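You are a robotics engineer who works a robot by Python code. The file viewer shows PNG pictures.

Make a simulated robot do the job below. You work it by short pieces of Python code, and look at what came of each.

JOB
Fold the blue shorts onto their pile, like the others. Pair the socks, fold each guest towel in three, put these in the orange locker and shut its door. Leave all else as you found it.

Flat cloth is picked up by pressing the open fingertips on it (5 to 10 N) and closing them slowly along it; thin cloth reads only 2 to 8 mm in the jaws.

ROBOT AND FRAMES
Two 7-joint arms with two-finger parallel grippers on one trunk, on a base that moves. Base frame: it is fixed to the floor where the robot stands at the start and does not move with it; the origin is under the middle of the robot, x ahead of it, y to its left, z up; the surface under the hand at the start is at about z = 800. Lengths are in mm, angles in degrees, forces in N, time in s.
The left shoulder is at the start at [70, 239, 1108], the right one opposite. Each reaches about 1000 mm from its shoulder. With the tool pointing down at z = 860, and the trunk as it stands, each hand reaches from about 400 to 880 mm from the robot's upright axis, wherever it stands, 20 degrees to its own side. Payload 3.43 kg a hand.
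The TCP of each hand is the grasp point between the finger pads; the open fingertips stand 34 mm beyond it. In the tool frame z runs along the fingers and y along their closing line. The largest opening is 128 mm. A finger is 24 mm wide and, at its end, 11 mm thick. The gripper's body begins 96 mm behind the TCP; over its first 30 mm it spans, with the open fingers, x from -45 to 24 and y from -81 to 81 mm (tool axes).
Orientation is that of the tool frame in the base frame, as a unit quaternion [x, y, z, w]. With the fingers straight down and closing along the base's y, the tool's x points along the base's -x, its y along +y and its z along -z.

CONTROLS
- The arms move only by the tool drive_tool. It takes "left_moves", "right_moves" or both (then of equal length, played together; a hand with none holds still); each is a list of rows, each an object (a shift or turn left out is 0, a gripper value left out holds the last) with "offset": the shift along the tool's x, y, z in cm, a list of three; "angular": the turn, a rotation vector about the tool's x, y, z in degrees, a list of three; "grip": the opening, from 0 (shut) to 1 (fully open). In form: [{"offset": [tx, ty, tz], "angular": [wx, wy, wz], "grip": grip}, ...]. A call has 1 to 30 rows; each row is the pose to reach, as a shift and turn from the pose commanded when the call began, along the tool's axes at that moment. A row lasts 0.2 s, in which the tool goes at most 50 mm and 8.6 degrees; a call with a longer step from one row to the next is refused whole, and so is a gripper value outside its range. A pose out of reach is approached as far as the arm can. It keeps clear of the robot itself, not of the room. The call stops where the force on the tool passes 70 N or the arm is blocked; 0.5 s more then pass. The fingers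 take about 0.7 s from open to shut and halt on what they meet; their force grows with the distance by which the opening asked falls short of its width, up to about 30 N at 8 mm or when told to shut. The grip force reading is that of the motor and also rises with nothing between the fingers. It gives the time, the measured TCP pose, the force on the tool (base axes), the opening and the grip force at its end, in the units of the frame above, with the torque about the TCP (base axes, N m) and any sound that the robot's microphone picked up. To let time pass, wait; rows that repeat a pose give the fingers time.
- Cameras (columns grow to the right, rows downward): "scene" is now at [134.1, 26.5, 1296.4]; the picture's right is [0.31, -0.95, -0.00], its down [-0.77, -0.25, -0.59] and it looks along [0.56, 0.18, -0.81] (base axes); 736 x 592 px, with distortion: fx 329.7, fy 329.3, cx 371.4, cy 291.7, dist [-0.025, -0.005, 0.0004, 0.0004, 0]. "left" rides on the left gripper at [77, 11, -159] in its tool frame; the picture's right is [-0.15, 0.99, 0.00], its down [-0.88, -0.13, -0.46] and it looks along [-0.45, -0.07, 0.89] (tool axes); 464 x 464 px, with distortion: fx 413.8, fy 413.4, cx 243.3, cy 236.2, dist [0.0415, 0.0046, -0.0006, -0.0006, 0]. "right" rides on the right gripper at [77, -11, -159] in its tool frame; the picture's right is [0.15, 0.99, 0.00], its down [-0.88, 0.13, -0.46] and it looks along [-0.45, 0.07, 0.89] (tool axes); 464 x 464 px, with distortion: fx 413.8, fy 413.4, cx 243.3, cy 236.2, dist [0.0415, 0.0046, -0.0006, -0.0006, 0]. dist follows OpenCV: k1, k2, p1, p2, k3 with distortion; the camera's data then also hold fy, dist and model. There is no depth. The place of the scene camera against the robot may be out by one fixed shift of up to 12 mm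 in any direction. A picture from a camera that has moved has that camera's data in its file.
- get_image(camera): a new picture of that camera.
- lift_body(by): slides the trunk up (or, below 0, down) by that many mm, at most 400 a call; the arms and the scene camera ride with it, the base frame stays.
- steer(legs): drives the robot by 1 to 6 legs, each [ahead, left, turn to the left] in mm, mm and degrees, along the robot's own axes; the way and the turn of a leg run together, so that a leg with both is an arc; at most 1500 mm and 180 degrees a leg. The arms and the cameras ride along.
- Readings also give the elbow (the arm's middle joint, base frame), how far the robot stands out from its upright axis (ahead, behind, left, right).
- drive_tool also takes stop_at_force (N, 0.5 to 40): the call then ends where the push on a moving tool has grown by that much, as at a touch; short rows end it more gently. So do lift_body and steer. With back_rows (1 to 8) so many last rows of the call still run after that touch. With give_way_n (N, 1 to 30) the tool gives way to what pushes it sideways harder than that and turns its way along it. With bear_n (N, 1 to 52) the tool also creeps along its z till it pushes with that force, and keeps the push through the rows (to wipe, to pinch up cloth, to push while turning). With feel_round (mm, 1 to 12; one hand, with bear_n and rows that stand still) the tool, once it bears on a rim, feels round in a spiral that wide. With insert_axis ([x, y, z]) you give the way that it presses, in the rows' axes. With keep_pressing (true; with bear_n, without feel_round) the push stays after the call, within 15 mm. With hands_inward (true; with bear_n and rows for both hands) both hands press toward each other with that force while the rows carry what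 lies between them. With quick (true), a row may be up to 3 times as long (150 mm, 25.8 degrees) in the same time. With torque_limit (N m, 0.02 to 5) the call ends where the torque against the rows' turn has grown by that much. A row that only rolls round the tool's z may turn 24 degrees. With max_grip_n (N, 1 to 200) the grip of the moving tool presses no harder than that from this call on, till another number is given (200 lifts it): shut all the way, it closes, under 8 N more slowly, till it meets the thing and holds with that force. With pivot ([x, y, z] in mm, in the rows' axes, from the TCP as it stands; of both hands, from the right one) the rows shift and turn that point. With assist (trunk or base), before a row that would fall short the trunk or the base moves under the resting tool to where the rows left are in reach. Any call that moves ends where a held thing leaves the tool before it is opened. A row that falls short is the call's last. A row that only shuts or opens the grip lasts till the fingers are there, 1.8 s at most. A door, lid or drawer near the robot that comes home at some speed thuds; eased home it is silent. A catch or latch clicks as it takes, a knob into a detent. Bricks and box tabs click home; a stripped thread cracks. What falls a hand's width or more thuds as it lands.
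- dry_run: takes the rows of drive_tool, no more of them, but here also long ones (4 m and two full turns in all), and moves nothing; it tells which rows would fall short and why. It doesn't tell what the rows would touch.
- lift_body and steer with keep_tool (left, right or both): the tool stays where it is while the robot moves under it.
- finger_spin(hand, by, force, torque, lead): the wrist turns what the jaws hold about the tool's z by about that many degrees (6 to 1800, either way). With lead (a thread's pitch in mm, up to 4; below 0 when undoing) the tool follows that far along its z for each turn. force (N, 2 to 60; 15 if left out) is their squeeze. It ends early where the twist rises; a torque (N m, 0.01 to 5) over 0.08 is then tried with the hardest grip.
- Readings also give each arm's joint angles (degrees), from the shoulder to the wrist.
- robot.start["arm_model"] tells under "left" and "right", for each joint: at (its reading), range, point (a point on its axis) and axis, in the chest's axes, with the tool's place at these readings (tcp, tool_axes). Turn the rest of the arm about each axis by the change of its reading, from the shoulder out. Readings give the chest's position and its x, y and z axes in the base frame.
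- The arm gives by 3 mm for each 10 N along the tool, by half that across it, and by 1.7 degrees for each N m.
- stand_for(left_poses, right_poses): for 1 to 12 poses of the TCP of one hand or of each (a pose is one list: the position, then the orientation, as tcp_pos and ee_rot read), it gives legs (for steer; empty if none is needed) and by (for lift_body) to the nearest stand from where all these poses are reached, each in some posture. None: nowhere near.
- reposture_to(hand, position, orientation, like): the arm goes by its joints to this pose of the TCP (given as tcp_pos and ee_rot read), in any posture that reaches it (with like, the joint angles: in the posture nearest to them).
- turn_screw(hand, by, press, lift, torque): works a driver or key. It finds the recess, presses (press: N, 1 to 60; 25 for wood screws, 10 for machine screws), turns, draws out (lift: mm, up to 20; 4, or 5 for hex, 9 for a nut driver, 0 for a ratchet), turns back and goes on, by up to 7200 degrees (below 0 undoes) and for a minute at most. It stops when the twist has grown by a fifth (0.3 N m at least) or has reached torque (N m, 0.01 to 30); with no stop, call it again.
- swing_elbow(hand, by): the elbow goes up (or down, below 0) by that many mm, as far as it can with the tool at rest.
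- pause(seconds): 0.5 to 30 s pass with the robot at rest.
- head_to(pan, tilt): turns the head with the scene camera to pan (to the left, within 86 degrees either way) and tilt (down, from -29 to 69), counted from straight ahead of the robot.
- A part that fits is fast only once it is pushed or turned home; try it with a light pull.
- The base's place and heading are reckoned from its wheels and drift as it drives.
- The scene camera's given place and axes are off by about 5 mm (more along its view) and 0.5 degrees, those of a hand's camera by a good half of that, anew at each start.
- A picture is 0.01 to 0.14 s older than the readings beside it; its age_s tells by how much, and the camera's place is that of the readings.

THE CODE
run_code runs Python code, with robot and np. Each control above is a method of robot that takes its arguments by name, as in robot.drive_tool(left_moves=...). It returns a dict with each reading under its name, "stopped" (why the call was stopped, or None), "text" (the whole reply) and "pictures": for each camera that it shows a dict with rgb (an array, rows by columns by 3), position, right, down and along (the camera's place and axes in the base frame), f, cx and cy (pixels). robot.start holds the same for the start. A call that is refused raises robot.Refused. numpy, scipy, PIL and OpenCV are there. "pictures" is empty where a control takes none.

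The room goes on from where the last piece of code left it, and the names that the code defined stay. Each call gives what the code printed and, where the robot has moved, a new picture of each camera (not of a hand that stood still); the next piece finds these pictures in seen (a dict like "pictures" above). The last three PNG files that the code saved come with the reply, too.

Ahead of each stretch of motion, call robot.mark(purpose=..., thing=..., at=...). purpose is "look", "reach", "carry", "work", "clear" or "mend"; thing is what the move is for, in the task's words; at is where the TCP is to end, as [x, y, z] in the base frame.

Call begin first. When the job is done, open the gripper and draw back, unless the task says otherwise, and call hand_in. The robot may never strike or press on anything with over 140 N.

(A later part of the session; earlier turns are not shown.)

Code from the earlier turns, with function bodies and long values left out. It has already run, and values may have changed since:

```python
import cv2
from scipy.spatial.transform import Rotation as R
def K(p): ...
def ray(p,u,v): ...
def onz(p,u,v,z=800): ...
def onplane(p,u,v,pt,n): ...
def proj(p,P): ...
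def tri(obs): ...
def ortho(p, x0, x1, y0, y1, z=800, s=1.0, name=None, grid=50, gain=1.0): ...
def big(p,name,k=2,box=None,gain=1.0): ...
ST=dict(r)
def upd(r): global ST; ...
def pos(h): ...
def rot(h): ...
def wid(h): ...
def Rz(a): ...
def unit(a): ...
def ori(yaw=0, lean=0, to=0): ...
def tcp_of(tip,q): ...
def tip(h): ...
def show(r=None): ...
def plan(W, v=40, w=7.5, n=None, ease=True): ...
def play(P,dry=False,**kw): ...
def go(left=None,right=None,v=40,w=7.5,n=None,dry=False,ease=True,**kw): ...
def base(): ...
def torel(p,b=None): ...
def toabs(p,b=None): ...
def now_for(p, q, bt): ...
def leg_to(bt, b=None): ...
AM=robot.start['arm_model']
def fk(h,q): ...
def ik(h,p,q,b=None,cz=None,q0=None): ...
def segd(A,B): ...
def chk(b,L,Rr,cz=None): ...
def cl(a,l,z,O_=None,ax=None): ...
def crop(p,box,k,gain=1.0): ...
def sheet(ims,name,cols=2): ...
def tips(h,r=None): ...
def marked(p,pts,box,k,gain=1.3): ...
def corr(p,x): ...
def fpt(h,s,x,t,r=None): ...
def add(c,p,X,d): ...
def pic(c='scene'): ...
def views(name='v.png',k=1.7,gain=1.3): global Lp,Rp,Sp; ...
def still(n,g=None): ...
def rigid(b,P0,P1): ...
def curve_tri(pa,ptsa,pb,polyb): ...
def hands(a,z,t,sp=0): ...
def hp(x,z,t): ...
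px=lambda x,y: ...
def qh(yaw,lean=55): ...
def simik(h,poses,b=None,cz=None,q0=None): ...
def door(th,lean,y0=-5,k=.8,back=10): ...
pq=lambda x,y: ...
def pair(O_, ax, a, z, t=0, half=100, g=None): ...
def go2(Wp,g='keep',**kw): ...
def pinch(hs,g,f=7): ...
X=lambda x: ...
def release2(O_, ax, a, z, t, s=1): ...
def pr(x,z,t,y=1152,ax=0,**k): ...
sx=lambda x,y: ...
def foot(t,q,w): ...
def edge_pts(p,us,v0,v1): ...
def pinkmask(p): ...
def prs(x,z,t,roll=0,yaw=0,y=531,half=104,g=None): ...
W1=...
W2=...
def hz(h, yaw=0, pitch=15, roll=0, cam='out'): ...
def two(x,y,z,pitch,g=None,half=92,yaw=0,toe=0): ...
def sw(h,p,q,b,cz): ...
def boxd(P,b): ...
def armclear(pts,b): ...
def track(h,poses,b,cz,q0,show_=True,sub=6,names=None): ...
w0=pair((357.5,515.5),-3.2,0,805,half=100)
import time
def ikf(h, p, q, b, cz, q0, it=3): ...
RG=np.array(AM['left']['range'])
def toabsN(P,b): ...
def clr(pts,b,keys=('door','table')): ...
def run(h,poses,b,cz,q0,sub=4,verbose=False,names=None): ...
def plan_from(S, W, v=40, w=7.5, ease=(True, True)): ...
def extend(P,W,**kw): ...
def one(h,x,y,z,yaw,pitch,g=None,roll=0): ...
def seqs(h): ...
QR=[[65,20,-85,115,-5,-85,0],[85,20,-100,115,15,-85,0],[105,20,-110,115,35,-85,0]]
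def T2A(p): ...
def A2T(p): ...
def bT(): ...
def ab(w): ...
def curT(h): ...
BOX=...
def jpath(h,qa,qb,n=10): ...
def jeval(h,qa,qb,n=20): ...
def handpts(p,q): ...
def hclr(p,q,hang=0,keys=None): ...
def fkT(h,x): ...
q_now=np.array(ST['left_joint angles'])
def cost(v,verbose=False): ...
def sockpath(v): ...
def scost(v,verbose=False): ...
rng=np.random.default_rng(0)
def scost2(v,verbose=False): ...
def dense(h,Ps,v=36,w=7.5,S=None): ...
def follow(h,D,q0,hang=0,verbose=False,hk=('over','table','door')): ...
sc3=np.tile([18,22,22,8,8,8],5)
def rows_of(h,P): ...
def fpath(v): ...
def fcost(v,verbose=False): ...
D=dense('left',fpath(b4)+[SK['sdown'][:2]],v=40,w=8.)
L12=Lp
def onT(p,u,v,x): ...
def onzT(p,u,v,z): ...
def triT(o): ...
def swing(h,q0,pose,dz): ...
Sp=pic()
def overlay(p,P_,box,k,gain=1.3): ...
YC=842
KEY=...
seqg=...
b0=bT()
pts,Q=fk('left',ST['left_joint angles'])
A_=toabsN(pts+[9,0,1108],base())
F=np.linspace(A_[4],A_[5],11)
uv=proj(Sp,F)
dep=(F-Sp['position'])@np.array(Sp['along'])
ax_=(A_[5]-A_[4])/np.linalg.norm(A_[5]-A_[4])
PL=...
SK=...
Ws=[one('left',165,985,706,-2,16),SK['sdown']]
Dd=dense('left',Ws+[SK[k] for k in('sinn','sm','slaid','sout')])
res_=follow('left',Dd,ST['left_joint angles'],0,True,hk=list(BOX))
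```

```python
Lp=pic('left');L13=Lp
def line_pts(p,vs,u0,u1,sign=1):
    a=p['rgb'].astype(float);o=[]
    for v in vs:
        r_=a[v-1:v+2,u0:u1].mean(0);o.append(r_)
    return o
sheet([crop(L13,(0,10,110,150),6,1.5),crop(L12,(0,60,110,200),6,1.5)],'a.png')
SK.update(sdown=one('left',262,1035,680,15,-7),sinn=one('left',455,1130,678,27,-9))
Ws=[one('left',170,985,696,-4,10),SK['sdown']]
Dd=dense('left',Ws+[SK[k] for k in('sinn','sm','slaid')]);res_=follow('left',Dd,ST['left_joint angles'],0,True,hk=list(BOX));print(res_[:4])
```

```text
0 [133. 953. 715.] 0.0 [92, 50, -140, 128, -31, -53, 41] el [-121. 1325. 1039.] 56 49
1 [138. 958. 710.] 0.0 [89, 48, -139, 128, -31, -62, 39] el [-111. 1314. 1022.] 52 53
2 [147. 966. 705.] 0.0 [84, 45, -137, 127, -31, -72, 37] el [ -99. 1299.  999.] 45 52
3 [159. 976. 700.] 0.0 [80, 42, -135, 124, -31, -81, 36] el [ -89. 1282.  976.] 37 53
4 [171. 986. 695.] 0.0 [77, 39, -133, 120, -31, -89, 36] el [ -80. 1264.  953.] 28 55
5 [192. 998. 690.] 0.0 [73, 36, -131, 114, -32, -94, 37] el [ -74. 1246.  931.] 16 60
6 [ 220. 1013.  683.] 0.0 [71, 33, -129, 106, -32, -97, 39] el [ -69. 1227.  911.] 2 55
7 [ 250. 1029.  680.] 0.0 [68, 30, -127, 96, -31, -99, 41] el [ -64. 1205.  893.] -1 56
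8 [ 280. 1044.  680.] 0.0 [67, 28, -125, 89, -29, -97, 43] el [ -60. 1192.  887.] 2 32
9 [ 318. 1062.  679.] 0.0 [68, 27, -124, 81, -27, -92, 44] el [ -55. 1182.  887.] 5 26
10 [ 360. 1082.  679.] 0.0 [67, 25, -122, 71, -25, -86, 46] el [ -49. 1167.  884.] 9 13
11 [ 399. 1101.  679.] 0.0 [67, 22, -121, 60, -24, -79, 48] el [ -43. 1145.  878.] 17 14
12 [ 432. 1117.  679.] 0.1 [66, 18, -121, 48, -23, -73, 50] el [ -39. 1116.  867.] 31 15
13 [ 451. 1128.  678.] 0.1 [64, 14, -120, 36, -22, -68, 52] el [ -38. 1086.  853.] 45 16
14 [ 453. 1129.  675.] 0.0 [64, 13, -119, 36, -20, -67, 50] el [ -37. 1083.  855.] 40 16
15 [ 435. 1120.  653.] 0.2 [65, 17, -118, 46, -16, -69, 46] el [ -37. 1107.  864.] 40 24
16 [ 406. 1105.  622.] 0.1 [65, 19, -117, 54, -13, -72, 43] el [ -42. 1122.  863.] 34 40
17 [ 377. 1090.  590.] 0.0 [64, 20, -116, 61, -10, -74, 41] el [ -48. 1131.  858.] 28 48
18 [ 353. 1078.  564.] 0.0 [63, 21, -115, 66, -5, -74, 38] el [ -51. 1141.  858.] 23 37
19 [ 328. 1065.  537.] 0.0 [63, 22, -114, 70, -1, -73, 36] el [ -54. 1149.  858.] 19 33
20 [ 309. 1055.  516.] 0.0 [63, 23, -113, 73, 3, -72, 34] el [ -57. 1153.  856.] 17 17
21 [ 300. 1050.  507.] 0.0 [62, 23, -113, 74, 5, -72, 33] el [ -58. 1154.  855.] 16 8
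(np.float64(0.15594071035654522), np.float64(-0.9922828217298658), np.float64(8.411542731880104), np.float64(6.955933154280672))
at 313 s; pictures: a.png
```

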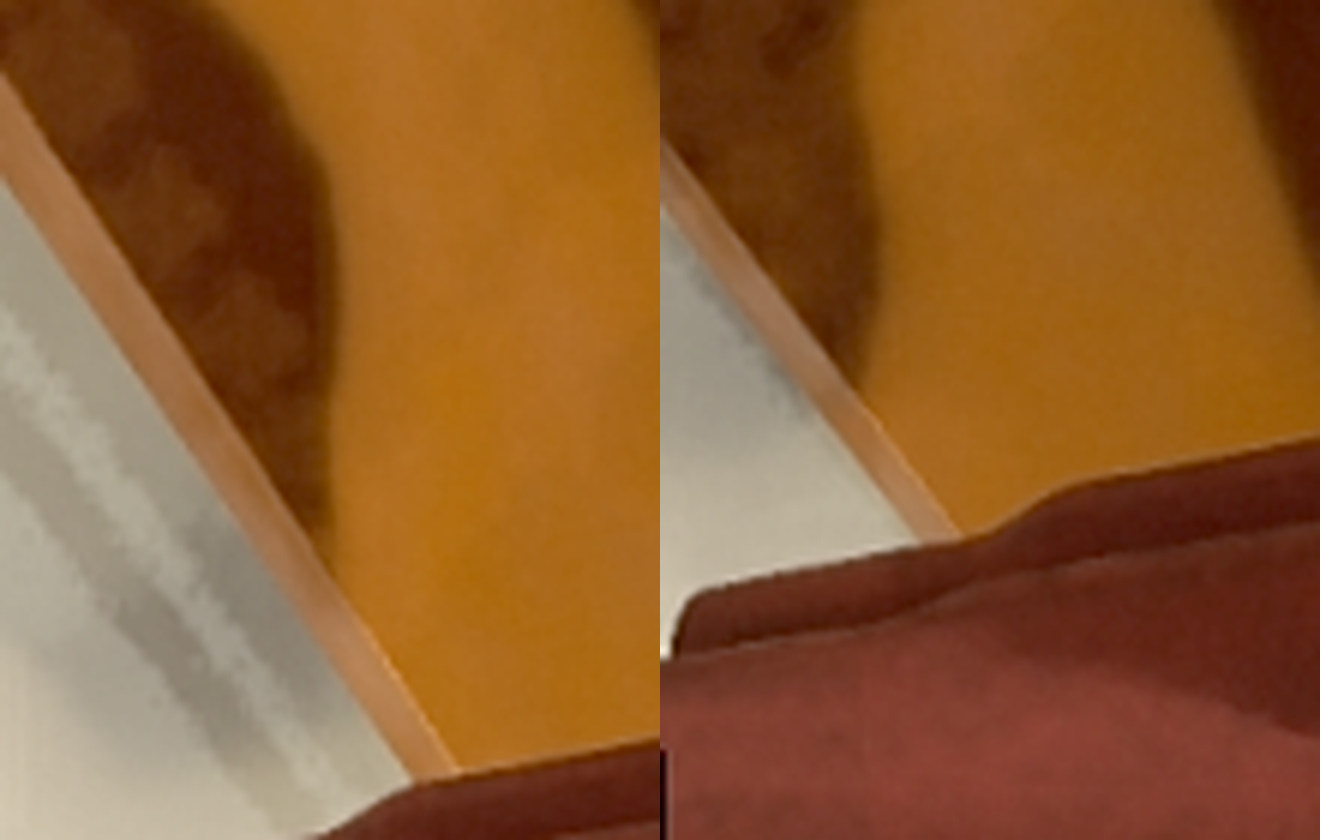

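```python
for p,pts_ in((L13,[(0,10+70/6),(460/6,10+772/6)]),(L12,[(0,60+140/6),(303/6,60+538/6)])):
    print([[onT(p,u-.5,v-.5,x).round(1)[2] for u,v in pts_] for x in(230,237,244)])
out=[]
for y1 in(900,930,960):
 for y2 in(950,980,1010):
  for yw in(14,20,26):
   for y3 in(1030,1060):
    Ws=[one('left',170,y1,700,-6,14),one('left',262,y2,682,yw,-4),one('left',360,y3,679,yw+3,-9)]
    Dd=dense('left',Ws+[SK[k] for k in('sinn','sm','slaid')]);r_=follow('left',Dd,ST['left_joint angles'],0,False,hk=['over','table','ceil','lockL','door'])
    out.append((min(r_[1],r_[2]*2.5,r_[3]*6),y1,y2,yw,y3,np.round(r_[:4],1)))
out.sort(key=lambda r:-r[0])
for o in out[:8]: print(o)
```

```text
[[np.float64(487.9), np.float64(487.8)], [np.float64(477.5), np.float64(477.4)], [np.float64(467.2), np.float64(467.1)]]
[[np.float64(488.8), np.float64(490.2)], [np.float64(476.7), np.float64(478.1)], [np.float64(464.6), np.float64(466.1)]]
(np.float64(22.480213150905257), 900, 950, 14, 1060, array([ 0.2, 22.5, 15.5,  7.3]))
(np.float64(22.350809107837478), 900, 1010, 20, 1060, array([ 0.1, 22.4, 15.5,  7.4]))
(np.float64(22.22964923314146), 900, 980, 20, 1060, array([ 0.2, 22.2, 15.4,  7.4]))
(np.float64(22.17522555132345), 900, 950, 20, 1060, array([ 0.2, 22.2, 15.5,  7.3]))
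(np.float64(22.136391703532027), 900, 1010, 14, 1030, array([ 0.1, 22.1, 15.6,  7.4]))
(np.float64(22.122515815185793), 900, 980, 14, 1030, array([ 0.1, 22.1, 15.6,  7.3]))
(np.float64(22.078174864156082), 900, 950, 14, 1030, array([ 0.2, 22.1, 15.5,  7.3]))
(np.float64(22.02419341002917), 900, 1010, 26, 1060, array([ 0.2, 22. , 14.8,  7.4]))
at 313 s; pictures: none, as the robot has not moved
```

```python
BOX['floor']=((237,672,465),(760,1214,478));BOX['ceil']=((237,672,757),(760,1214,770))
Ws=[one('left',172,930,700,-6,14),one('left',262,985,681,19,-4),one('left',360,1060,678,23,-9),one('left',452,1128,675,27,-9)]
Dd=dense('left',Ws,v=32,w=7.5);print(np.round(follow('left',Dd,ST['left_joint angles'],0,False,hk=list(BOX))[:4],1),len(Dd))
DA=[ab((p,q,0)) for p,q,_ in Dd]
t1=robot.dry_run(left_moves=rows_of('left',DA))['text'];print(t1)
if 'every row is in reach' in t1:
    robot.mark(purpose='carry',thing='socks',at=DA[-1][0].tolist())
    r=play({'left':DA});show()
    Lp=pic('left');Sp=pic();sheet([crop(Lp,(0,0,464,464),1.8,1.8),crop(Sp,(190,200,340,350),5.5,1.7)],'v.png')
```

```text
[ 0.1 36.3 17.8  7.2] 17
every row is in reach
t 316.9 stopped None base [-489.9, 793.4, -1.3] chest z 1049.3
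  left tcp [426.7, 1105.7, 668.8] tip [ 457.1 1120.   674. ] z [0.89 0.42 0.15] F [1.5, -0.7, 0.4] w 7.3 30.1 q [62, 13, -112, 34, -26, -66, 49] el [-43.0, 1090.0, 841.0]
  right tcp [71.6, 616.8, 915.4] tip [ 57.4 621.1 884.8] z [-0.42  0.13 -0.9 ] F [0.4, -0.7, -0.9] w 50.4 0.1 q [102, 34, -96, 89, -56, 99, -32] el [-61.0, 336.0, 1122.0]
  > left joints allow a turn about the tool's z of: [230.0, -130.0]
at 318 s; pictures: scene, left, v.png
```

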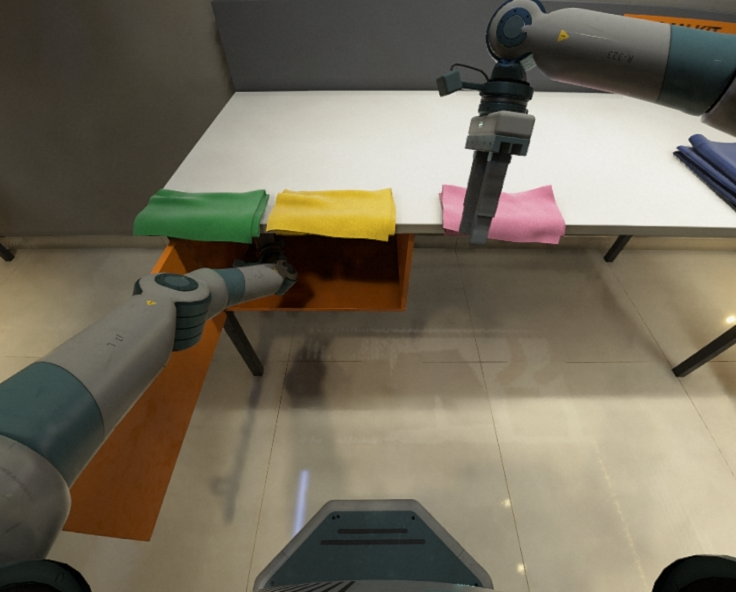

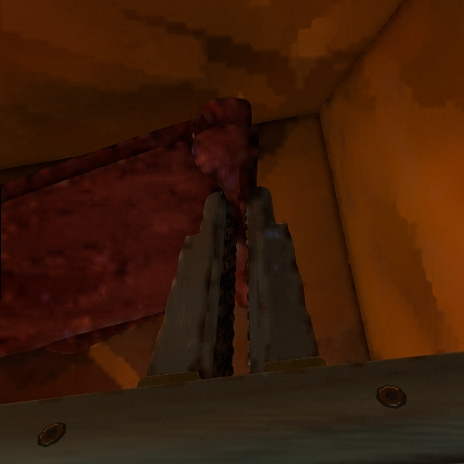

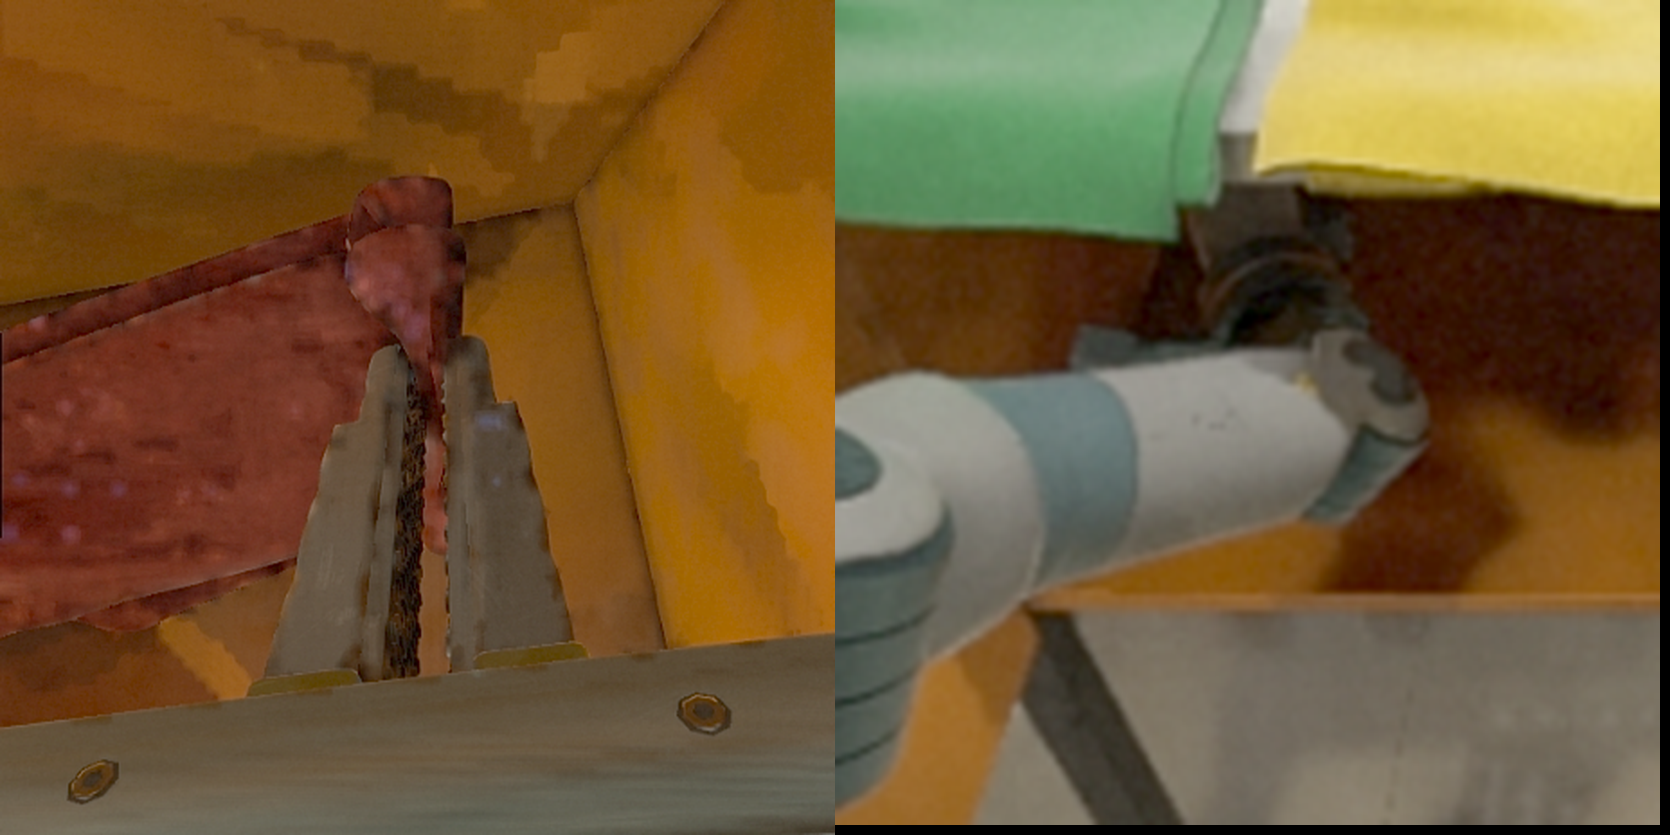

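```python
def clr(pts,b,keys=('door','table')):
    A=toabsN(pts,b);zt=(A[7]-A[6])/np.linalg.norm(A[7]-A[6])
    S=np.vstack([np.linspace(A[2],A[3],10),np.linspace(A[3],A[4],5),np.linspace(A[4],A[5],16),np.linspace(A[5],A[7]-150*zt,5)]);rr=np.r_[[55]*10,np.linspace(55,46,5),np.linspace(44,38,16),[50]*5]
    return min((boxd(S,BOX[k])-rr).min() for k in keys)
Ws=[one('left',440,1121,652,27,-6),one('left',372,1083,583,29,12),one('left',322,1054,528,30,26),one('left',302,1042,503,30,31)]
Dd=dense('left',Ws+[one('left',250,1000,540,28,31),one('left',190,960,620,15,28)],v=24);print(np.round(follow('left',Dd,ST['left_joint angles'],0,True,hk=list(BOX))[:4],1))
print(onT(Lp,320,114,500),[onzT(Lp,u,v,757).round() for u,v in[(320,114),(400,5),(369,358)]])
```

```text
0 [ 449. 1126.  667.] 0.0 [61, 13, -113, 33, -26, -66, 49] el [ -45. 1076.  838.] 68 28
1 [ 440. 1121.  652.] 0.0 [61, 14, -112, 37, -25, -67, 48] el [ -48. 1085.  837.] 62 38
2 [ 426. 1113.  634.] 0.0 [61, 16, -111, 44, -22, -69, 44] el [ -49. 1102.  841.] 51 46
3 [ 410. 1104.  619.] 0.0 [61, 18, -110, 51, -19, -71, 41] el [ -51. 1116.  844.] 43 49
4 [ 393. 1095.  604.] 0.0 [61, 19, -109, 56, -15, -72, 38] el [ -54. 1126.  845.] 37 51
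5 [ 377. 1086.  588.] 0.0 [61, 21, -108, 61, -12, -73, 35] el [ -56. 1134.  846.] 32 53
6 [ 361. 1077.  572.] 0.0 [61, 21, -107, 64, -9, -74, 33] el [ -59. 1139.  845.] 29 49
7 [ 346. 1068.  555.] 0.0 [60, 22, -106, 67, -5, -74, 32] el [ -61. 1143.  843.] 26 43
8 [ 331. 1059.  538.] 0.0 [60, 22, -106, 69, -2, -74, 30] el [ -63. 1146.  841.] 23 41
9 [ 316. 1050.  519.] 0.0 [59, 22, -105, 70, 1, -73, 29] el [ -66. 1146.  837.] 21 25
10 [ 302. 1042.  503.] 0.0 [58, 22, -104, 71, 4, -73, 28] el [ -68. 1147.  834.] 18 10
11 [ 287. 1030.  508.] 0.0 [58, 23, -105, 75, 3, -76, 29] el [ -70. 1152.  835.] 16 15
12 [ 271. 1017.  520.] 0.0 [59, 24, -105, 81, 3, -80, 28] el [ -70. 1157.  838.] 16 27
13 [ 256. 1004.  535.] 0.0 [59, 25, -105, 86, 3, -84, 28] el [ -69. 1162.  842.] 18 41
14 [242. 994. 548.] 0.0 [60, 26, -105, 91, 2, -86, 28] el [ -70. 1169.  847.] 18 55
15 [229. 984. 563.] 0.0 [61, 27, -106, 96, 1, -88, 27] el [ -71. 1179.  853.] 19 63
16 [216. 975. 580.] 0.0 [62, 28, -107, 101, -1, -89, 26] el [ -72. 1188.  860.] 23 56
17 [204. 967. 598.] 0.0 [63, 30, -108, 105, -2, -91, 25] el [ -72. 1197.  868.] 26 50
18 [194. 962. 613.] 0.0 [64, 31, -109, 109, -3, -92, 25] el [ -72. 1204.  875.] 31 52
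19 [190. 960. 620.] 0.0 [64, 31, -109, 111, -3, -92, 24] el [ -73. 1208.  879.] 33 55
[ 0.  16.5  9.6 22.7]
[ 500.         1182.02263358  736.89281627] [array([ 563., 1199.,  757.]), array([ 425., 1202.,  757.]), array([ 568., 1007.,  757.])]
at 318 s; pictures: none, as the robot has not moved
```

```python
Ws=[one('left',441,1121,652,28,-5),one('left',373,1079,583,32,14),one('left',324,1048,528,35,29),one('left',305,1036,503,35,34)]
Dd=dense('left',Ws,v=22);print(np.round(follow('left',Dd,ST['left_joint angles'],0,False,hk=list(BOX))[:4],1),len(Dd))
DA=[ab((p,q,0)) for p,q,_ in Dd]
t1=robot.dry_run(left_moves=rows_of('left',DA))['text'];print(t1)
if 'every row is in reach' in t1:
    robot.mark(purpose='carry',thing='socks',at=DA[-1][0].tolist())
    r=play({'left':DA});show()
    Lp=pic('left');Sp=pic();sheet([crop(Lp,(0,0,464,464),1.8,1.8),crop(Sp,(190,200,340,350),5.5,1.7)],'v.png')
```

```text
[ 0.  29.2 10.1 31. ] 13
every row is in reach
t 321.2 stopped None base [-489.9, 793.4, -1.3] chest z 1048.8
  left tcp [281.3, 1017.9, 522.4] tip [ 305.1 1033.2  503.5] z [ 0.7   0.45 -0.56] F [1.2, -0.2, 0.5] w 7.0 30.2 q [59, 20, -101, 69, 9, -76, 26] el [-61.0, 1143.0, 832.0]
  right tcp [71.6, 616.7, 915.3] tip [ 57.4 621.  884.7] z [-0.42  0.13 -0.9 ] F [0.2, -0.7, -0.9] w 50.4 0.0 q [102, 34, -96, 89, -56, 99, -32] el [-61.0, 336.0, 1122.0]
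  > left joints allow a turn about the tool's z of: [220.0, -200.0]
at 321 s; pictures: scene, left, v.png
```

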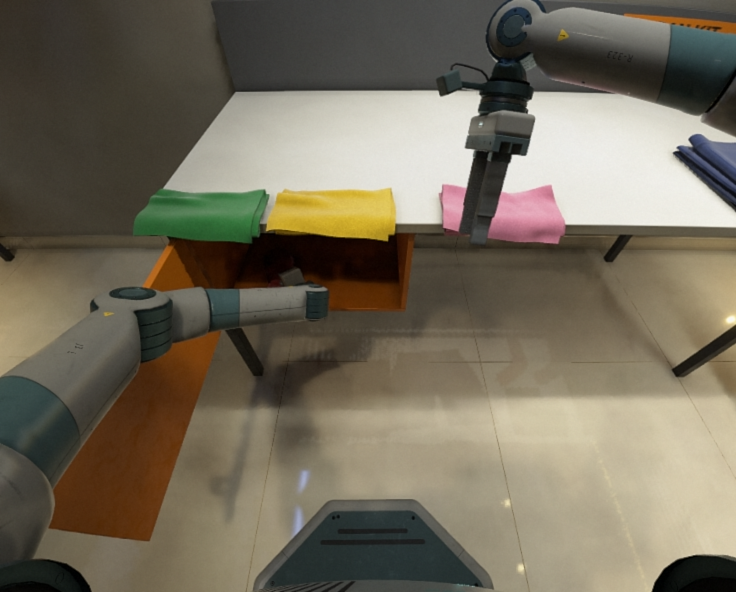

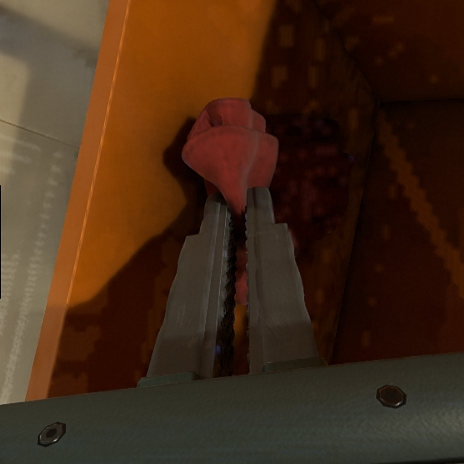

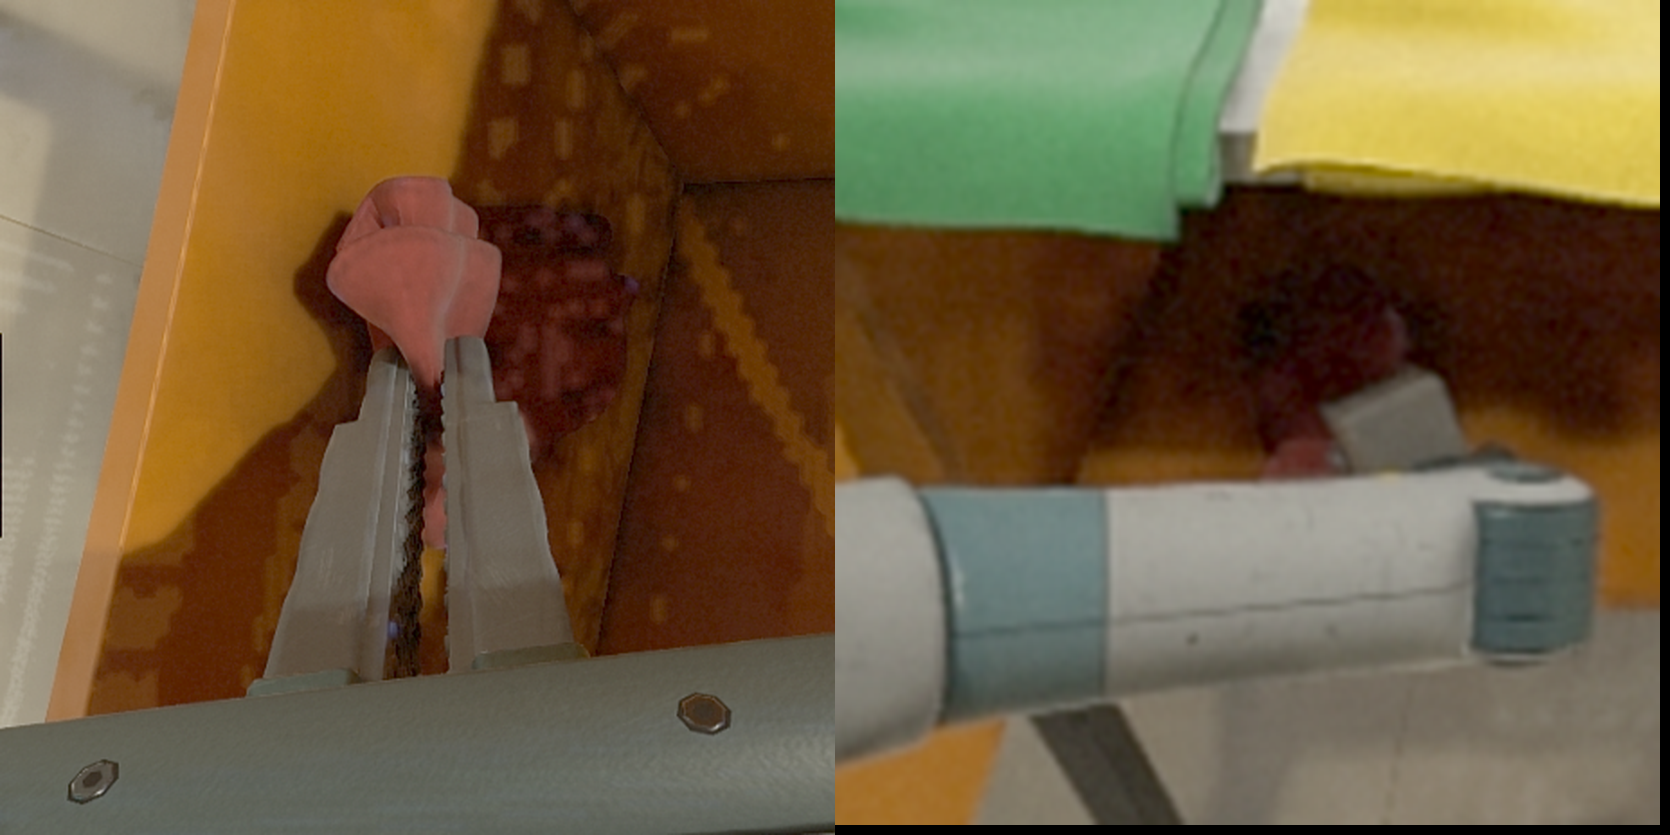

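```python
def jac(h,x):
    m=AM[h];pts=np.array(m['point']+[m['tcp']],float);ax=np.array(m['axis'],float);ax/=np.linalg.norm(ax,axis=1)[:,None];at=m['at']
    for i in range(7):
        T=cv2.Rodrigues(ax[i]*np.radians(x[i]-at[i]))[0];pts[i+1:]=(pts[i+1:]-pts[i])@T.T+pts[i];ax[i+1:]=ax[i+1:]@T.T
    return np.vstack([np.cross(ax,pts[7]-pts[:7]).T,ax.T*300])
MID=RG.mean(1);HALF=(RG[:,1]-RG[:,0])/2
def drift(h,x,mode,k,p):
    n=np.linalg.svd(jac(h,x))[2][-1];u=(x-MID)/HALF
    g={'pow':np.sign(u)*np.abs(u)**p,'thr':np.sign(u)*np.maximum(0,np.abs(u)-p),'deg':np.sign(u)*np.maximum(0,p-(HALF-np.abs(x-MID)))/100}[mode]
    return -k*n*(n@g)
def foll(h,D_,q0,b,cz,mode,k,p):
    x=np.array(q0,float)
    for P_,q,*_ in D_:
        x=x+drift(h,x,mode,k,p);x,e,pts=ikf(h,P_,q,b,cz,x,2)
    return x
SB=(tcp_of([130,954,716],D[22][1]),D[22][1])
DB=dense('left',[one('left',172,930,700,-6,14),one('left',262,985,681,19,-4),one('left',360,1060,678,23,-9),one('left',452,1128,675,27,-9)],v=32,w=7.5,S=SB)
bp=(-219.6,535.6,-.4)
DW=plan_from({'left':(*w0[0][:2],None)},{'left':[(*w[0][:2],None) for w in W1]},v=26)['left']
DW2=plan_from({'left':(*W1[-1][0][:2],None)},{'left':[(*w[0][:2],None) for w in W2]},v=20)['left']
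DATA=[(D[:23],q_now,bT(),1105,[83,56,-124,128,-24,-44,28]),(DB,[94,50,-140,128,-30,-49,41],bT(),1049,[62,13,-112,34,-26,-66,49]),(Dd,[62,13,-112,34,-26,-66,49],bT(),1049,[59,20,-101,69,9,-76,26]),(DW,[97,30,-104,105,-85,72,-19],bp,1105,[108,35,-95,134,-60,74,5]),(DW2,[108,35,-95,134,-60,74,5],bp,1105,[87,19,-101,75,-48,100,-35])]
out=[]
for mode,ps,ks in(('pow',(1,3,7,11),(0,.5,1,2,4,8,16)),('thr',(.6,.7,.75,.8),(4,8,16,32,64)),('deg',(20,30,40),(5,10,20,40,80))):
    for p in ps:
        for k in ks:
            er=[foll('left',d,q0,b,cz,mode,k,p)[2]-qe[2] for d,q0,b,cz,qe in DATA];out.append((np.linalg.norm(er).round(1),mode,p,k,np.round(er,1)))
out.sort(key=lambda r:r[0])
for o in out[:8]: print(o)
print([o for o in out if o[3]==0][0])
```

```text
(np.float64(6.9), 'thr', 0.75, 32, array([-4.6,  3.6,  1. , -1. , -3.2]))
(np.float64(7.0), 'thr', 0.8, 64, array([-5.9,  2.5,  0.5, -1. , -2.4]))
(np.float64(7.3), 'deg', 30, 20, array([-6.6, -0.7,  0.5, -1. , -2.9]))
(np.float64(7.3), 'deg', 30, 40, array([-2.4,  4.6,  0.5, -1. , -4.9]))
(np.float64(7.6), 'deg', 40, 10, array([-5.7,  1.6,  1.5, -2.2, -3.9]))
(np.float64(8.4), 'thr', 0.7, 16, array([-5.8,  4.2,  2.8, -1. , -3.3]))
(np.float64(8.6), 'thr', 0.75, 16, array([-8.3, -0.4,  0.8, -1. , -2. ]))
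(np.float64(9.2), 'deg', 20, 80, array([-8.8, -1.5,  0.5, -1. , -1.8]))
(np.float64(16.1), 'pow', 1, 0, array([-12.7,  -9.7,   0.5,  -1. ,  -0.7]))
at 321 s; pictures: none, as the robot has not moved
```

```python
def follow(h,D_,q0,hang=0,verbose=False,hk=('over','table','door'),b=None,cz=None):
    x=np.array(q0,float);E=0;Cm=Hc=Jm=1e9;X=[x];b=bT() if b is None else b;cz=ST['chest position'][2] if cz is None else cz
    for i,(p,q,*_) in enumerate(D_):
        x=x+drift(h,x,'deg',35,30)
        x,e,pts=ikf(h,p,q,b,cz,x,2);E=max(E,e);c=clr(pts,b);Cm=min(Cm,c);Jm=min(Jm,np.minimum(x-RG[:,0],RG[:,1]-x).min());hc=hclr(p,q,hang,keys=list(hk)) if hk else 0;Hc=min(Hc,hc);X.append(x)
        if verbose: print(i,(p+q.apply([0,0,34])).round(),'%.1f'%e,x.round().astype(int).tolist(),'el',toabsN(pts,b)[3].round(),round(c),round(hc))
    return E,Cm,Hc,Jm,np.array(X)
def seqrun(h,start,q0,names,K_,b=None,cz=None,verbose=True):
    i=0 if h=='left' else 1;x=q0;S=start;o=[]
    for n_ in names:
        w=K_[n_][i];D_=plan_from({h:(S[0],S[1],None)},{h:[(w[0],w[1],None)]},v=30,ease=(False,False))[h]
        E_,C_,H_,J_,X=follow(h,D_,x,hk=None,b=b,cz=cz);x=X[-1];S=w;o.append((E_,C_,J_))
        if verbose: print('  ',h,n_,'%.1f'%E_,x.round().astype(int).tolist(),'clr',round(C_),'J',round(J_))
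    o=np.array(o);return o[:,0].max().round(1),o[:,1].min().round(),o[:,2].min().round()
def twoy(x,y,z,pitch,yawL=0,yawR=0,half=96,g=None,skew=0):
    return [one('left',x+skew,y+half,z,yawL,pitch,g),one('right',x-skew,y-half,z,yawR,pitch,g)]
def mk(yl):
    return dict(so=[one('left',200,965,600,22,30),None],pre=twoy(160,858,815,22,yl/2),yel=twoy(214,858,806,22,yl/2),yelup=twoy(170,858,900,32,yl/2),mid=twoy(160,YC,780,24,yl),down=twoy(200,YC,625,12,yl),inn=twoy(385,YC,597,8,yl),laid=twoy(282,YC,496,24,yl),out=twoy(210,YC,540,24,yl),
      pinkout=twoy(165,680,690,18,yl/2),pink=twoy(214,497,806,22),pinkup=twoy(170,497,900,34),green=twoy(214,1143,806,30,15,15,100),greenup=twoy(165,1120,900,34,15,15,100))
names=['pre','yel','yelup','mid','down','inn','laid','out','pinkout','pink','pinkup','pinkout','down','inn','laid','out','mid','pre','green','greenup','yelup','mid','down','inn','laid','out']
for yl in(0,8,14):
    K_=mk(yl);print(yl,seqrun('left',curT('left'),ST['left_joint angles'],['so']+names,K_,verbose=yl==8))
x0=ikf('right',*K_['pre'][1][:2],bT(),1049,[80,20,-95,120,10,-95,5],12)[0]
print(seqrun('right',K_['pre'][1],x0,names[1:],K_))
```

```text
0 (np.float64(0.0), np.float64(-3.0), np.float64(6.0))
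   left so 0.0 [62, 28, -106, 105, 1, -95, 26] clr 21 J 20
   left pre 0.0 [80, 41, -106, 136, 2, -97, 13] clr 38 J 8
   left yel 0.0 [80, 40, -105, 127, 4, -88, 12] clr 138 J 12
   left yelup 0.0 [93, 42, -96, 136, 32, -93, 8] clr 159 J 8
   left mid 0.0 [80, 34, -110, 132, 5, -102, 20] clr 134 J 8
   left down 0.0 [63, 28, -119, 105, -22, -94, 31] clr 22 J 14
   left inn 0.0 [63, 16, -115, 64, -22, -67, 39] clr 24 J 25
   left laid 0.0 [59, 20, -116, 77, -13, -68, 35] clr 24 J 31
   left out 0.0 [61, 26, -117, 97, -13, -82, 32] clr 11 J 30
   left pinkout 0.0 [66, 13, -110, 111, -9, -104, 19] clr 20 J 11
   left pink 0.0 [74, -7, -96, 93, 7, -99, 7] clr 109 J 11
   left pinkup 0.0 [82, -8, -83, 100, 26, -109, 1] clr 160 J 6
   left pinkout 0.0 [71, 10, -117, 111, -4, -105, 27] clr 126 J 7
   left down 0.0 [65, 27, -122, 105, -21, -95, 34] clr 31 J 11
   left inn 0.0 [64, 16, -117, 64, -21, -67, 40] clr 32 J 24
   left laid 0.0 [60, 20, -118, 77, -12, -68, 36] clr 28 J 29
   left out 0.0 [61, 26, -118, 97, -13, -82, 33] clr 14 J 29
   left mid 0.0 [79, 35, -109, 132, 4, -102, 19] clr 21 J 12
   left pre 0.0 [83, 40, -110, 136, 3, -97, 17] clr 139 J 8
   left green 0.0 [92, 71, -112, 119, 16, -59, 4] clr 74 J 8
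   left greenup 0.0 [105, 75, -108, 130, 35, -70, -7] clr 101 J 14
   left yelup 0.0 [101, 41, -105, 136, 33, -90, 13] clr 182 J 7
   left mid 0.0 [86, 32, -118, 132, 7, -101, 27] clr 160 J 8
   left down 0.0 [66, 26, -124, 105, -20, -96, 35] clr 37 J 14
   left inn 0.0 [64, 16, -117, 64, -21, -67, 40] clr 36 J 24
   left laid 0.0 [60, 20, -118, 77, -12, -68, 36] clr 28 J 29
   left out 0.0 [61, 26, -118, 97, -13, -82, 33] clr 15 J 29
8 (np.float64(0.0), np.float64(11.0), np.float64(6.0))
14 (np.float64(0.0), np.float64(21.0), np.float64(6.0))
   right yel 0.0 [76, 19, -99, 118, 6, -99, 9] clr 139 J 12
   right yelup 0.0 [86, 18, -87, 125, 30, -107, 7] clr 160 J 8
   right mid 0.0 [79, 18, -108, 125, 7, -104, 19] clr 182 J 9
   right down 0.0 [64, 14, -120, 100, -18, -95, 30] clr 162 J 12
   right inn 0.0 [63, 5, -117, 58, -21, -64, 38] clr 96 J 24
   right laid 0.0 [59, 9, -117, 71, -11, -67, 32] clr 109 J 29
   right out 0.0 [61, 14, -117, 91, -11, -82, 29] clr 173 J 30
   right pinkout 0.0 [71, 40, -119, 124, -19, -90, 24] clr 170 J 20
   right pink 0.0 [91, 68, -118, 126, -3, -56, 12] clr 139 J 16
   right pinkup 0.0 [112, 73, -117, 133, 36, -60, -11] clr 160 J 11
   right pinkout 0.0 [70, 40, -119, 124, -19, -89, 24] clr 172 J 8
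   right down 0.0 [60, 16, -114, 100, -23, -93, 24] clr 172 J 22
   right inn 0.0 [61, 6, -112, 58, -24, -63, 35] clr 96 J 26
   right laid 0.0 [56, 10, -112, 71, -14, -66, 28] clr 109 J 30
   right out 0.0 [57, 15, -112, 91, -13, -81, 25] clr 173 J 34
   right mid 0.0 [73, 20, -101, 125, 4, -105, 12] clr 154 J 10
   right pre 0.0 [75, 17, -99, 126, 5, -108, 11] clr 187 J 7
   right green 0.0 [79, -11, -95, 85, 19, -82, 0] clr 135 J 9
   right greenup 0.0 [86, -9, -87, 97, 31, -93, -3] clr 158 J 13
   right yelup 0.0 [93, 18, -95, 125, 35, -102, 14] clr 233 J 13
   right mid 0.0 [85, 16, -115, 125, 12, -103, 27] clr 182 J 12
   right down 0.0 [68, 11, -126, 100, -14, -96, 35] clr 162 J 13
   right inn 0.0 [64, 5, -119, 58, -19, -65, 40] clr 96 J 22
   right laid 0.0 [59, 9, -118, 71, -10, -67, 32] clr 109 J 28
   right out 0.0 [61, 13, -118, 91, -10, -82, 29] clr 173 J 29
(np.float64(0.0), np.float64(96.0), np.float64(7.0))
at 321 s; pictures: none, as the robot has not moved
```

```python
xs=[62,28,-106,105,1,-95,26]
for yl in(6,12):
  for db,dy,cz in((0,0,1049),(0,0,1105),(0,-40,1049),(0,-40,1105),(-30,0,1049),(-30,-30,1049)):
    K_=mk(yl);K_['out']=twoy(205,YC-10,580,28,yl);K_['laid']=twoy(282,YC,496,28,yl);b=(b0[0]+db,b0[1]+dy,b0[2])
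    xl=ikf('left',*K_['pre'][0][:2],b,cz,[80,41,-106,136,2,-97,13],8)[0];xr=ikf('right',*K_['pre'][1][:2],b,cz,[75,17,-99,126,5,-108,11],8)[0]
    print(yl,db,dy,cz,seqrun('left',K_['pre'][0],xl,names[1:],K_,b,cz,False),seqrun('right',K_['pre'][1],xr,names[1:],K_,b,cz,False))
```

```text
6 0 0 1049 (np.float64(0.0), np.float64(16.0), np.float64(7.0)) (np.float64(0.0), np.float64(96.0), np.float64(7.0))
6 0 0 1105 (np.float64(0.0), np.float64(36.0), np.float64(8.0)) (np.float64(0.1), np.float64(96.0), np.float64(10.0))
6 0 -40 1049 (np.float64(0.0), np.float64(20.0), np.float64(6.0)) (np.float64(0.0), np.float64(96.0), np.float64(6.0))
6 0 -40 1105 (np.float64(0.0), np.float64(43.0), np.float64(7.0)) (np.float64(0.1), np.float64(96.0), np.float64(7.0))
6 -30 0 1049 (np.float64(0.0), np.float64(20.0), np.float64(12.0)) (np.float64(0.0), np.float64(96.0), np.float64(12.0))
6 -30 -30 1049 (np.float64(0.0), np.float64(23.0), np.float64(12.0)) (np.float64(0.1), np.float64(96.0), np.float64(8.0))
12 0 0 1049 (np.float64(0.0), np.float64(35.0), np.float64(8.0)) (np.float64(0.0), np.float64(96.0), np.float64(7.0))
12 0 0 1105 (np.float64(0.0), np.float64(47.0), np.float64(8.0)) (np.float64(0.1), np.float64(96.0), np.float64(10.0))
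12 0 -40 1049 (np.float64(0.0), np.float64(36.0), np.float64(7.0)) (np.float64(0.0), np.float64(96.0), np.float64(6.0))
12 0 -40 1105 (np.float64(0.0), np.float64(56.0), np.float64(8.0)) (np.float64(0.1), np.float64(96.0), np.float64(7.0))
12 -30 0 1049 (np.float64(0.0), np.float64(39.0), np.float64(13.0)) (np.float64(0.0), np.float64(96.0), np.float64(12.0))
12 -30 -30 1049 (np.float64(0.0), np.float64(40.0), np.float64(12.0)) (np.float64(0.1), np.float64(96.0), np.float64(8.0))
at 321 s; pictures: none, as the robot has not moved
```

```python
qR0=np.array(ST['right_joint angles']);cR=curT('right')
PRE=[one('left',152,955,800,12,22,66),one('right',152,762,797,0,22,66)]
def rpath(v): return [one('right',*d[:5],roll=d[5])[:2] for d in v.reshape(-1,6)]
def rcost(v,verbose=False):
    D_=dense('right',rpath(v)+[PRE[1][:2]],v=40,w=8.);E_,C_,H_,J_,X=follow('right',D_,qR0,0,verbose,hk=('over','table'))
    tp=np.array([cR[0]+cR[1].apply([0,0,34])]+[p+q.apply([0,0,34]) for p,q,_ in D_]);dq=np.abs(np.diff(X,axis=0))
    Ln=np.linalg.norm(np.diff(tp,axis=0),axis=1).sum();qa=R.concatenate([cR[1]]+[d[1] for d in D_]);rn=np.degrees((qa[:-1].inv()*qa[1:]).magnitude()).sum()
    i=np.argmin(np.abs(X[:,5]));sp=np.abs(X[min(i+2,len(X)-1),4]-X[max(i-2,0),4])
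    pen=(3000 if X[-1,5]>0 else 0)+200*max(0,E_-1)+20*max(0,18-H_)+60*max(0,6-J_)+10*max(0,tp[:,1].max()-775)+40*max(0,dq[:,[0,2,4]].max()-9)+10*max(0,40-C_)+20*max(0,sp-12)+3*max(0,X[-1,2]+92)
    if verbose: print(dict(Ln=Ln,rn=rn,E=E_,C=C_,H=H_,J=J_,dq=dq.max(0),sp=sp,pen=pen))
    return 1.0*Ln+5*rn+.7*dq.sum()+pen
s0=np.array([[70,680,880,115,62,-14],[90,720,870,85,40,-14],[105,750,850,50,10,7],[125,760,820,25,18,10]],float).ravel()
b5=s0.copy();cb=rcost(b5);print(cb);t0=time.time();sg=1.
while time.time()-t0<120:
    d=sg*sc3[:24]*rng.normal(size=24)*(rng.random(24)<.25)
    if rng.random()<.3: d=np.tile(d[:6]+d[6:12]+d[12:18],4)*np.repeat(np.exp(-((np.arange(4)-rng.uniform(0,3))/1.3)**2),6)*.7
    v=b5+d;c=rcost(v)
    if c<cb: b5,cb=v,c;sg=min(sg*1.3,1.5)
    else: sg=max(sg*.97,.2)
print(cb,b5.reshape(-1,6).round());rcost(b5,True)
```

```text
4388.930299166895
1421.883931161699 [[ 83. 631. 875. 105.  33. -30.]
 [114. 695. 840.  85.  20. -24.]
 [142. 740. 811.  54.  11. -12.]
 [151. 760. 798.  21.  18.  -0.]]
0 [ 70. 616. 885.] 0.0 [101, 34, -97, 88, -54, 97, -32] el [ -36.  320. 1123.] 206 105
1 [ 70. 616. 885.] 0.0 [101, 36, -98, 88, -52, 94, -30] el [ -44.  306. 1118.] 202 104
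2 [ 71. 618. 885.] 0.0 [100, 39, -98, 89, -48, 90, -28] el [ -54.  288. 1110.] 195 103
3 [ 72. 620. 884.] 0.0 [99, 42, -97, 90, -46, 86, -25] el [ -65.  271. 1100.] 187 100
4 [ 73. 623. 882.] 0.0 [97, 45, -96, 91, -43, 82, -23] el [ -77.  254. 1088.] 178 87
5 [ 76. 625. 881.] 0.0 [95, 48, -96, 92, -41, 77, -21] el [ -90.  237. 1076.] 169 77
6 [ 79. 628. 878.] 0.0 [93, 51, -95, 94, -39, 71, -19] el [-105.  222. 1064.] 159 69
7 [ 82. 630. 876.] 0.0 [90, 53, -94, 97, -36, 65, -17] el [-120.  208. 1051.] 150 67
8 [ 88. 638. 870.] 0.0 [88, 55, -94, 99, -35, 58, -15] el [-132.  198. 1039.] 139 54
9 [ 98. 660. 858.] 0.0 [84, 56, -94, 101, -33, 49, -14] el [-134.  197. 1024.] 124 33
10 [108. 684. 846.] 0.0 [81, 55, -94, 104, -32, 39, -12] el [-133.  200. 1008.] 111 19
11 [116. 700. 837.] 0.0 [78, 55, -93, 107, -31, 29, -10] el [-136.  200.  994.] 106 28
12 [123. 711. 830.] 0.0 [76, 55, -94, 111, -31, 19, -8] el [-138.  199.  984.] 108 40
13 [130. 721. 823.] 0.0 [74, 55, -96, 114, -31, 8, -6] el [-138.  201.  975.] 113 35
14 [135. 730. 817.] 0.0 [73, 54, -97, 117, -30, -4, -4] el [-135.  206.  967.] 122 31
15 [140. 737. 812.] 0.0 [72, 52, -99, 121, -29, -15, -3] el [-129.  214.  958.] 132 29
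16 [143. 743. 809.] 0.0 [72, 50, -101, 124, -26, -28, -2] el [-117.  226.  953.] 144 27
17 [146. 748. 806.] 0.1 [72, 47, -103, 127, -21, -40, -3] el [-101.  243.  948.] 157 25
18 [148. 753. 803.] 0.0 [71, 43, -102, 129, -17, -53, -3] el [-86. 265. 938.] 168 22
19 [149. 757. 801.] 0.0 [70, 39, -101, 131, -14, -65, -3] el [-70. 291. 926.] 177 21
20 [151. 759. 799.] 0.0 [69, 34, -99, 131, -10, -76, -2] el [-56. 321. 913.] 184 20
21 [152. 761. 798.] 0.0 [68, 29, -97, 131, -8, -87, -1] el [-43. 355. 900.] 190 19
22 [152. 762. 797.] 0.0 [66, 24, -95, 129, -5, -98, 0] el [-32. 392. 889.] 194 20
23 [152. 762. 797.] 0.0 [66, 20, -93, 127, -4, -106, 1] el [-26. 420. 881.] 195 21
24 [152. 762. 797.] 0.0 [65, 18, -92, 126, -3, -109, 1] el [-25. 433. 877.] 195 21
{'Ln': np.float64(191.41077204540198), 'rn': np.float64(180.91312012727585), 'E': np.float64(0.05120830251886538), 'C': np.float64(105.94364210652631), 'H': np.float64(19.33157278087888), 'J': np.float64(6.451850304593535), 'dq': array([ 3.44502183,  5.18745547,  2.30623165,  3.61224231,  4.62126479,
       12.70172939,  2.51625868]), 'sp': np.float64(5.504674904300504), 'pen': np.float64(0.1269358287850082)}
at 321 s; pictures: none, as the robot has not moved
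```

```python
DR=plan_from({'right':(*cR,50)},{'right':[(p,q,g) for (p,q),g in zip(rpath(b5)+[PRE[1][:2]],(52,56,60,66,66))]},v=40,w=8.)['right']
qL_=hz('left',35,34);t0_=np.array([305,1036,503.]);zL=qL_.apply([0,0,1])
REL=[(tcp_of(t0_+[0,0,dz]-zL*db,qL_),qL_,g) for dz,db,g in((1,0,16),(4,0,26),(5,1,28),(5,8,28),(5,22,28))]
DL=REL+plan_from({'left':REL[-1]},{'left':[one('left',250,998,552,32,33,32),one('left',185,958,625,22,30,44),one('left',140,950,725,14,25,60),PRE[0]]},v=21,ease=(False,True))['left']
print(len(DL),len(DR))
while len(DL)<len(DR): DL.append(DL[-1])
while len(DR)<len(DL): DR.append(DR[-1])
fl=follow('left',DL,ST['left_joint angles'],0,True,hk=list(BOX));fr=follow('right',DR,qR0);print(np.round(fl[:4],1),np.round(fr[:4],1))
print('arms apart',min(segd(fk('left',a)[0],fk('right',b_)[0]) for a,b_ in zip(fl[4],fr[4])))
PP={'left':[ab(w) for w in DL],'right':[ab(w) for w in DR]};play(PP,dry=True)
```

```text
23 25
0 [ 305. 1036.  504.] 0.0 [59, 20, -101, 68, 9, -75, 26] el [ -62. 1129.  833.] 30 11
1 [ 305. 1036.  507.] 0.0 [59, 20, -101, 69, 9, -75, 26] el [ -61. 1130.  835.] 30 14
2 [ 304. 1036.  509.] 0.0 [59, 20, -101, 69, 9, -76, 26] el [ -61. 1131.  835.] 30 16
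3 [ 300. 1032.  512.] 0.0 [59, 21, -101, 71, 9, -77, 26] el [ -61. 1134.  837.] 29 20
4 [ 290. 1026.  520.] 0.0 [59, 21, -101, 74, 9, -79, 26] el [ -61. 1138.  839.] 28 27
5 [ 276. 1015.  531.] 0.0 [60, 22, -102, 79, 8, -83, 27] el [ -62. 1145.  842.] 27 38
6 [ 262. 1006.  542.] 0.0 [60, 23, -102, 84, 8, -86, 27] el [ -63. 1151.  845.] 26 49
7 [248. 997. 554.] 0.0 [60, 24, -102, 88, 7, -88, 27] el [ -64. 1157.  848.] 27 42
8 [235. 988. 566.] 0.0 [61, 25, -103, 93, 6, -91, 27] el [ -64. 1164.  852.] 27 40
9 [222. 978. 579.] 0.0 [61, 26, -104, 97, 5, -93, 27] el [ -64. 1170.  856.] 29 48
10 [209. 969. 593.] 0.0 [62, 26, -105, 101, 4, -95, 27] el [ -64. 1174.  861.] 31 40
11 [197. 962. 608.] 0.0 [63, 27, -105, 106, 4, -97, 26] el [ -64. 1180.  867.] 35 38
12 [186. 958. 624.] 0.0 [64, 28, -106, 110, 3, -99, 25] el [ -63. 1186.  873.] 40 45
13 [175. 956. 640.] 0.0 [65, 29, -107, 114, 2, -101, 25] el [ -63. 1193.  880.] 45 58
14 [164. 954. 658.] 0.0 [66, 30, -107, 118, 1, -103, 24] el [ -63. 1199.  887.] 50 74
15 [153. 953. 677.] 0.0 [67, 31, -108, 121, 0, -105, 24] el [ -63. 1205.  895.] 56 74
16 [145. 951. 696.] 0.0 [68, 32, -108, 125, 0, -107, 23] el [ -62. 1210.  903.] 64 60
17 [140. 950. 716.] 0.0 [70, 32, -108, 128, 0, -107, 22] el [ -61. 1215.  913.] 74 46
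18 [140. 950. 736.] 0.0 [71, 33, -108, 130, 0, -108, 21] el [ -59. 1219.  924.] 84 34
19 [142. 951. 756.] 0.0 [73, 33, -107, 132, 1, -109, 20] el [ -58. 1223.  935.] 96 29
20 [145. 953. 776.] 0.0 [75, 34, -106, 133, 2, -109, 19] el [ -56. 1227.  947.] 109 26
21 [149. 954. 793.] 0.0 [76, 35, -106, 134, 3, -108, 18] el [ -56. 1231.  958.] 120 21
22 [152. 955. 800.] 0.0 [77, 35, -105, 134, 3, -108, 18] el [ -56. 1233.  964.] 125 19
23 [152. 955. 800.] 0.0 [77, 35, -106, 134, 3, -108, 18] el [ -55. 1233.  964.] 126 19
24 [152. 955. 800.] 0.0 [77, 35, -106, 134, 3, -108, 18] el [ -55. 1233.  965.] 126 19
[ 0.  26.  11.1  6.2] [1.000e-01 1.059e+02 1.930e+01 6.500e+00]
arms apart 141.04891261456524
every row is in reach
at 321 s; pictures: scene
```

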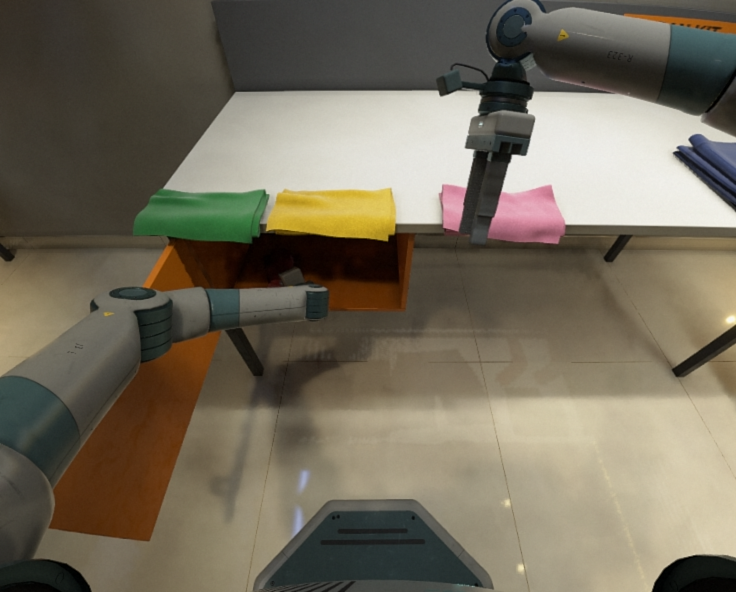

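```python
robot.mark(purpose='clear',thing='socks',at=PP['left'][8][0].tolist())
r=play({h:PP[h][:9] for h in PP});show()
Lp=pic('left');Sp=pic();sheet([crop(Lp,(0,0,464,464),1.8,1.8),crop(Sp,(190,200,340,350),5.5,1.7)],'v.png')
```

```text
t 324.4 stopped None base [-489.9, 793.4, -1.3] chest z 1048.0
  left tcp [209.1, 974.3, 584.8] tip [234.6 987.8 566.8] z [ 0.75  0.4  -0.53] F [1.2, -0.7, 0.6] w 34.6 0.1 q [62, 25, -103, 93, 6, -91, 27] el [-61.0, 1176.0, 851.0]
  right tcp [78.6, 615.5, 887.2] tip [ 74.3 644.6 870.1] z [-0.13  0.86 -0.5 ] F [1.8, 0.8, 1.4] w 53.2 0.1 q [86, 56, -90, 100, -37, 59, -13] el [-165.0, 211.0, 1028.0]
  > left joints allow a turn about the tool's z of: [230.0, -210.0]
  > right joints allow a turn about the tool's z of: [220.0, -180.0]
at 324 s; pictures: scene, right, left, v.png
```

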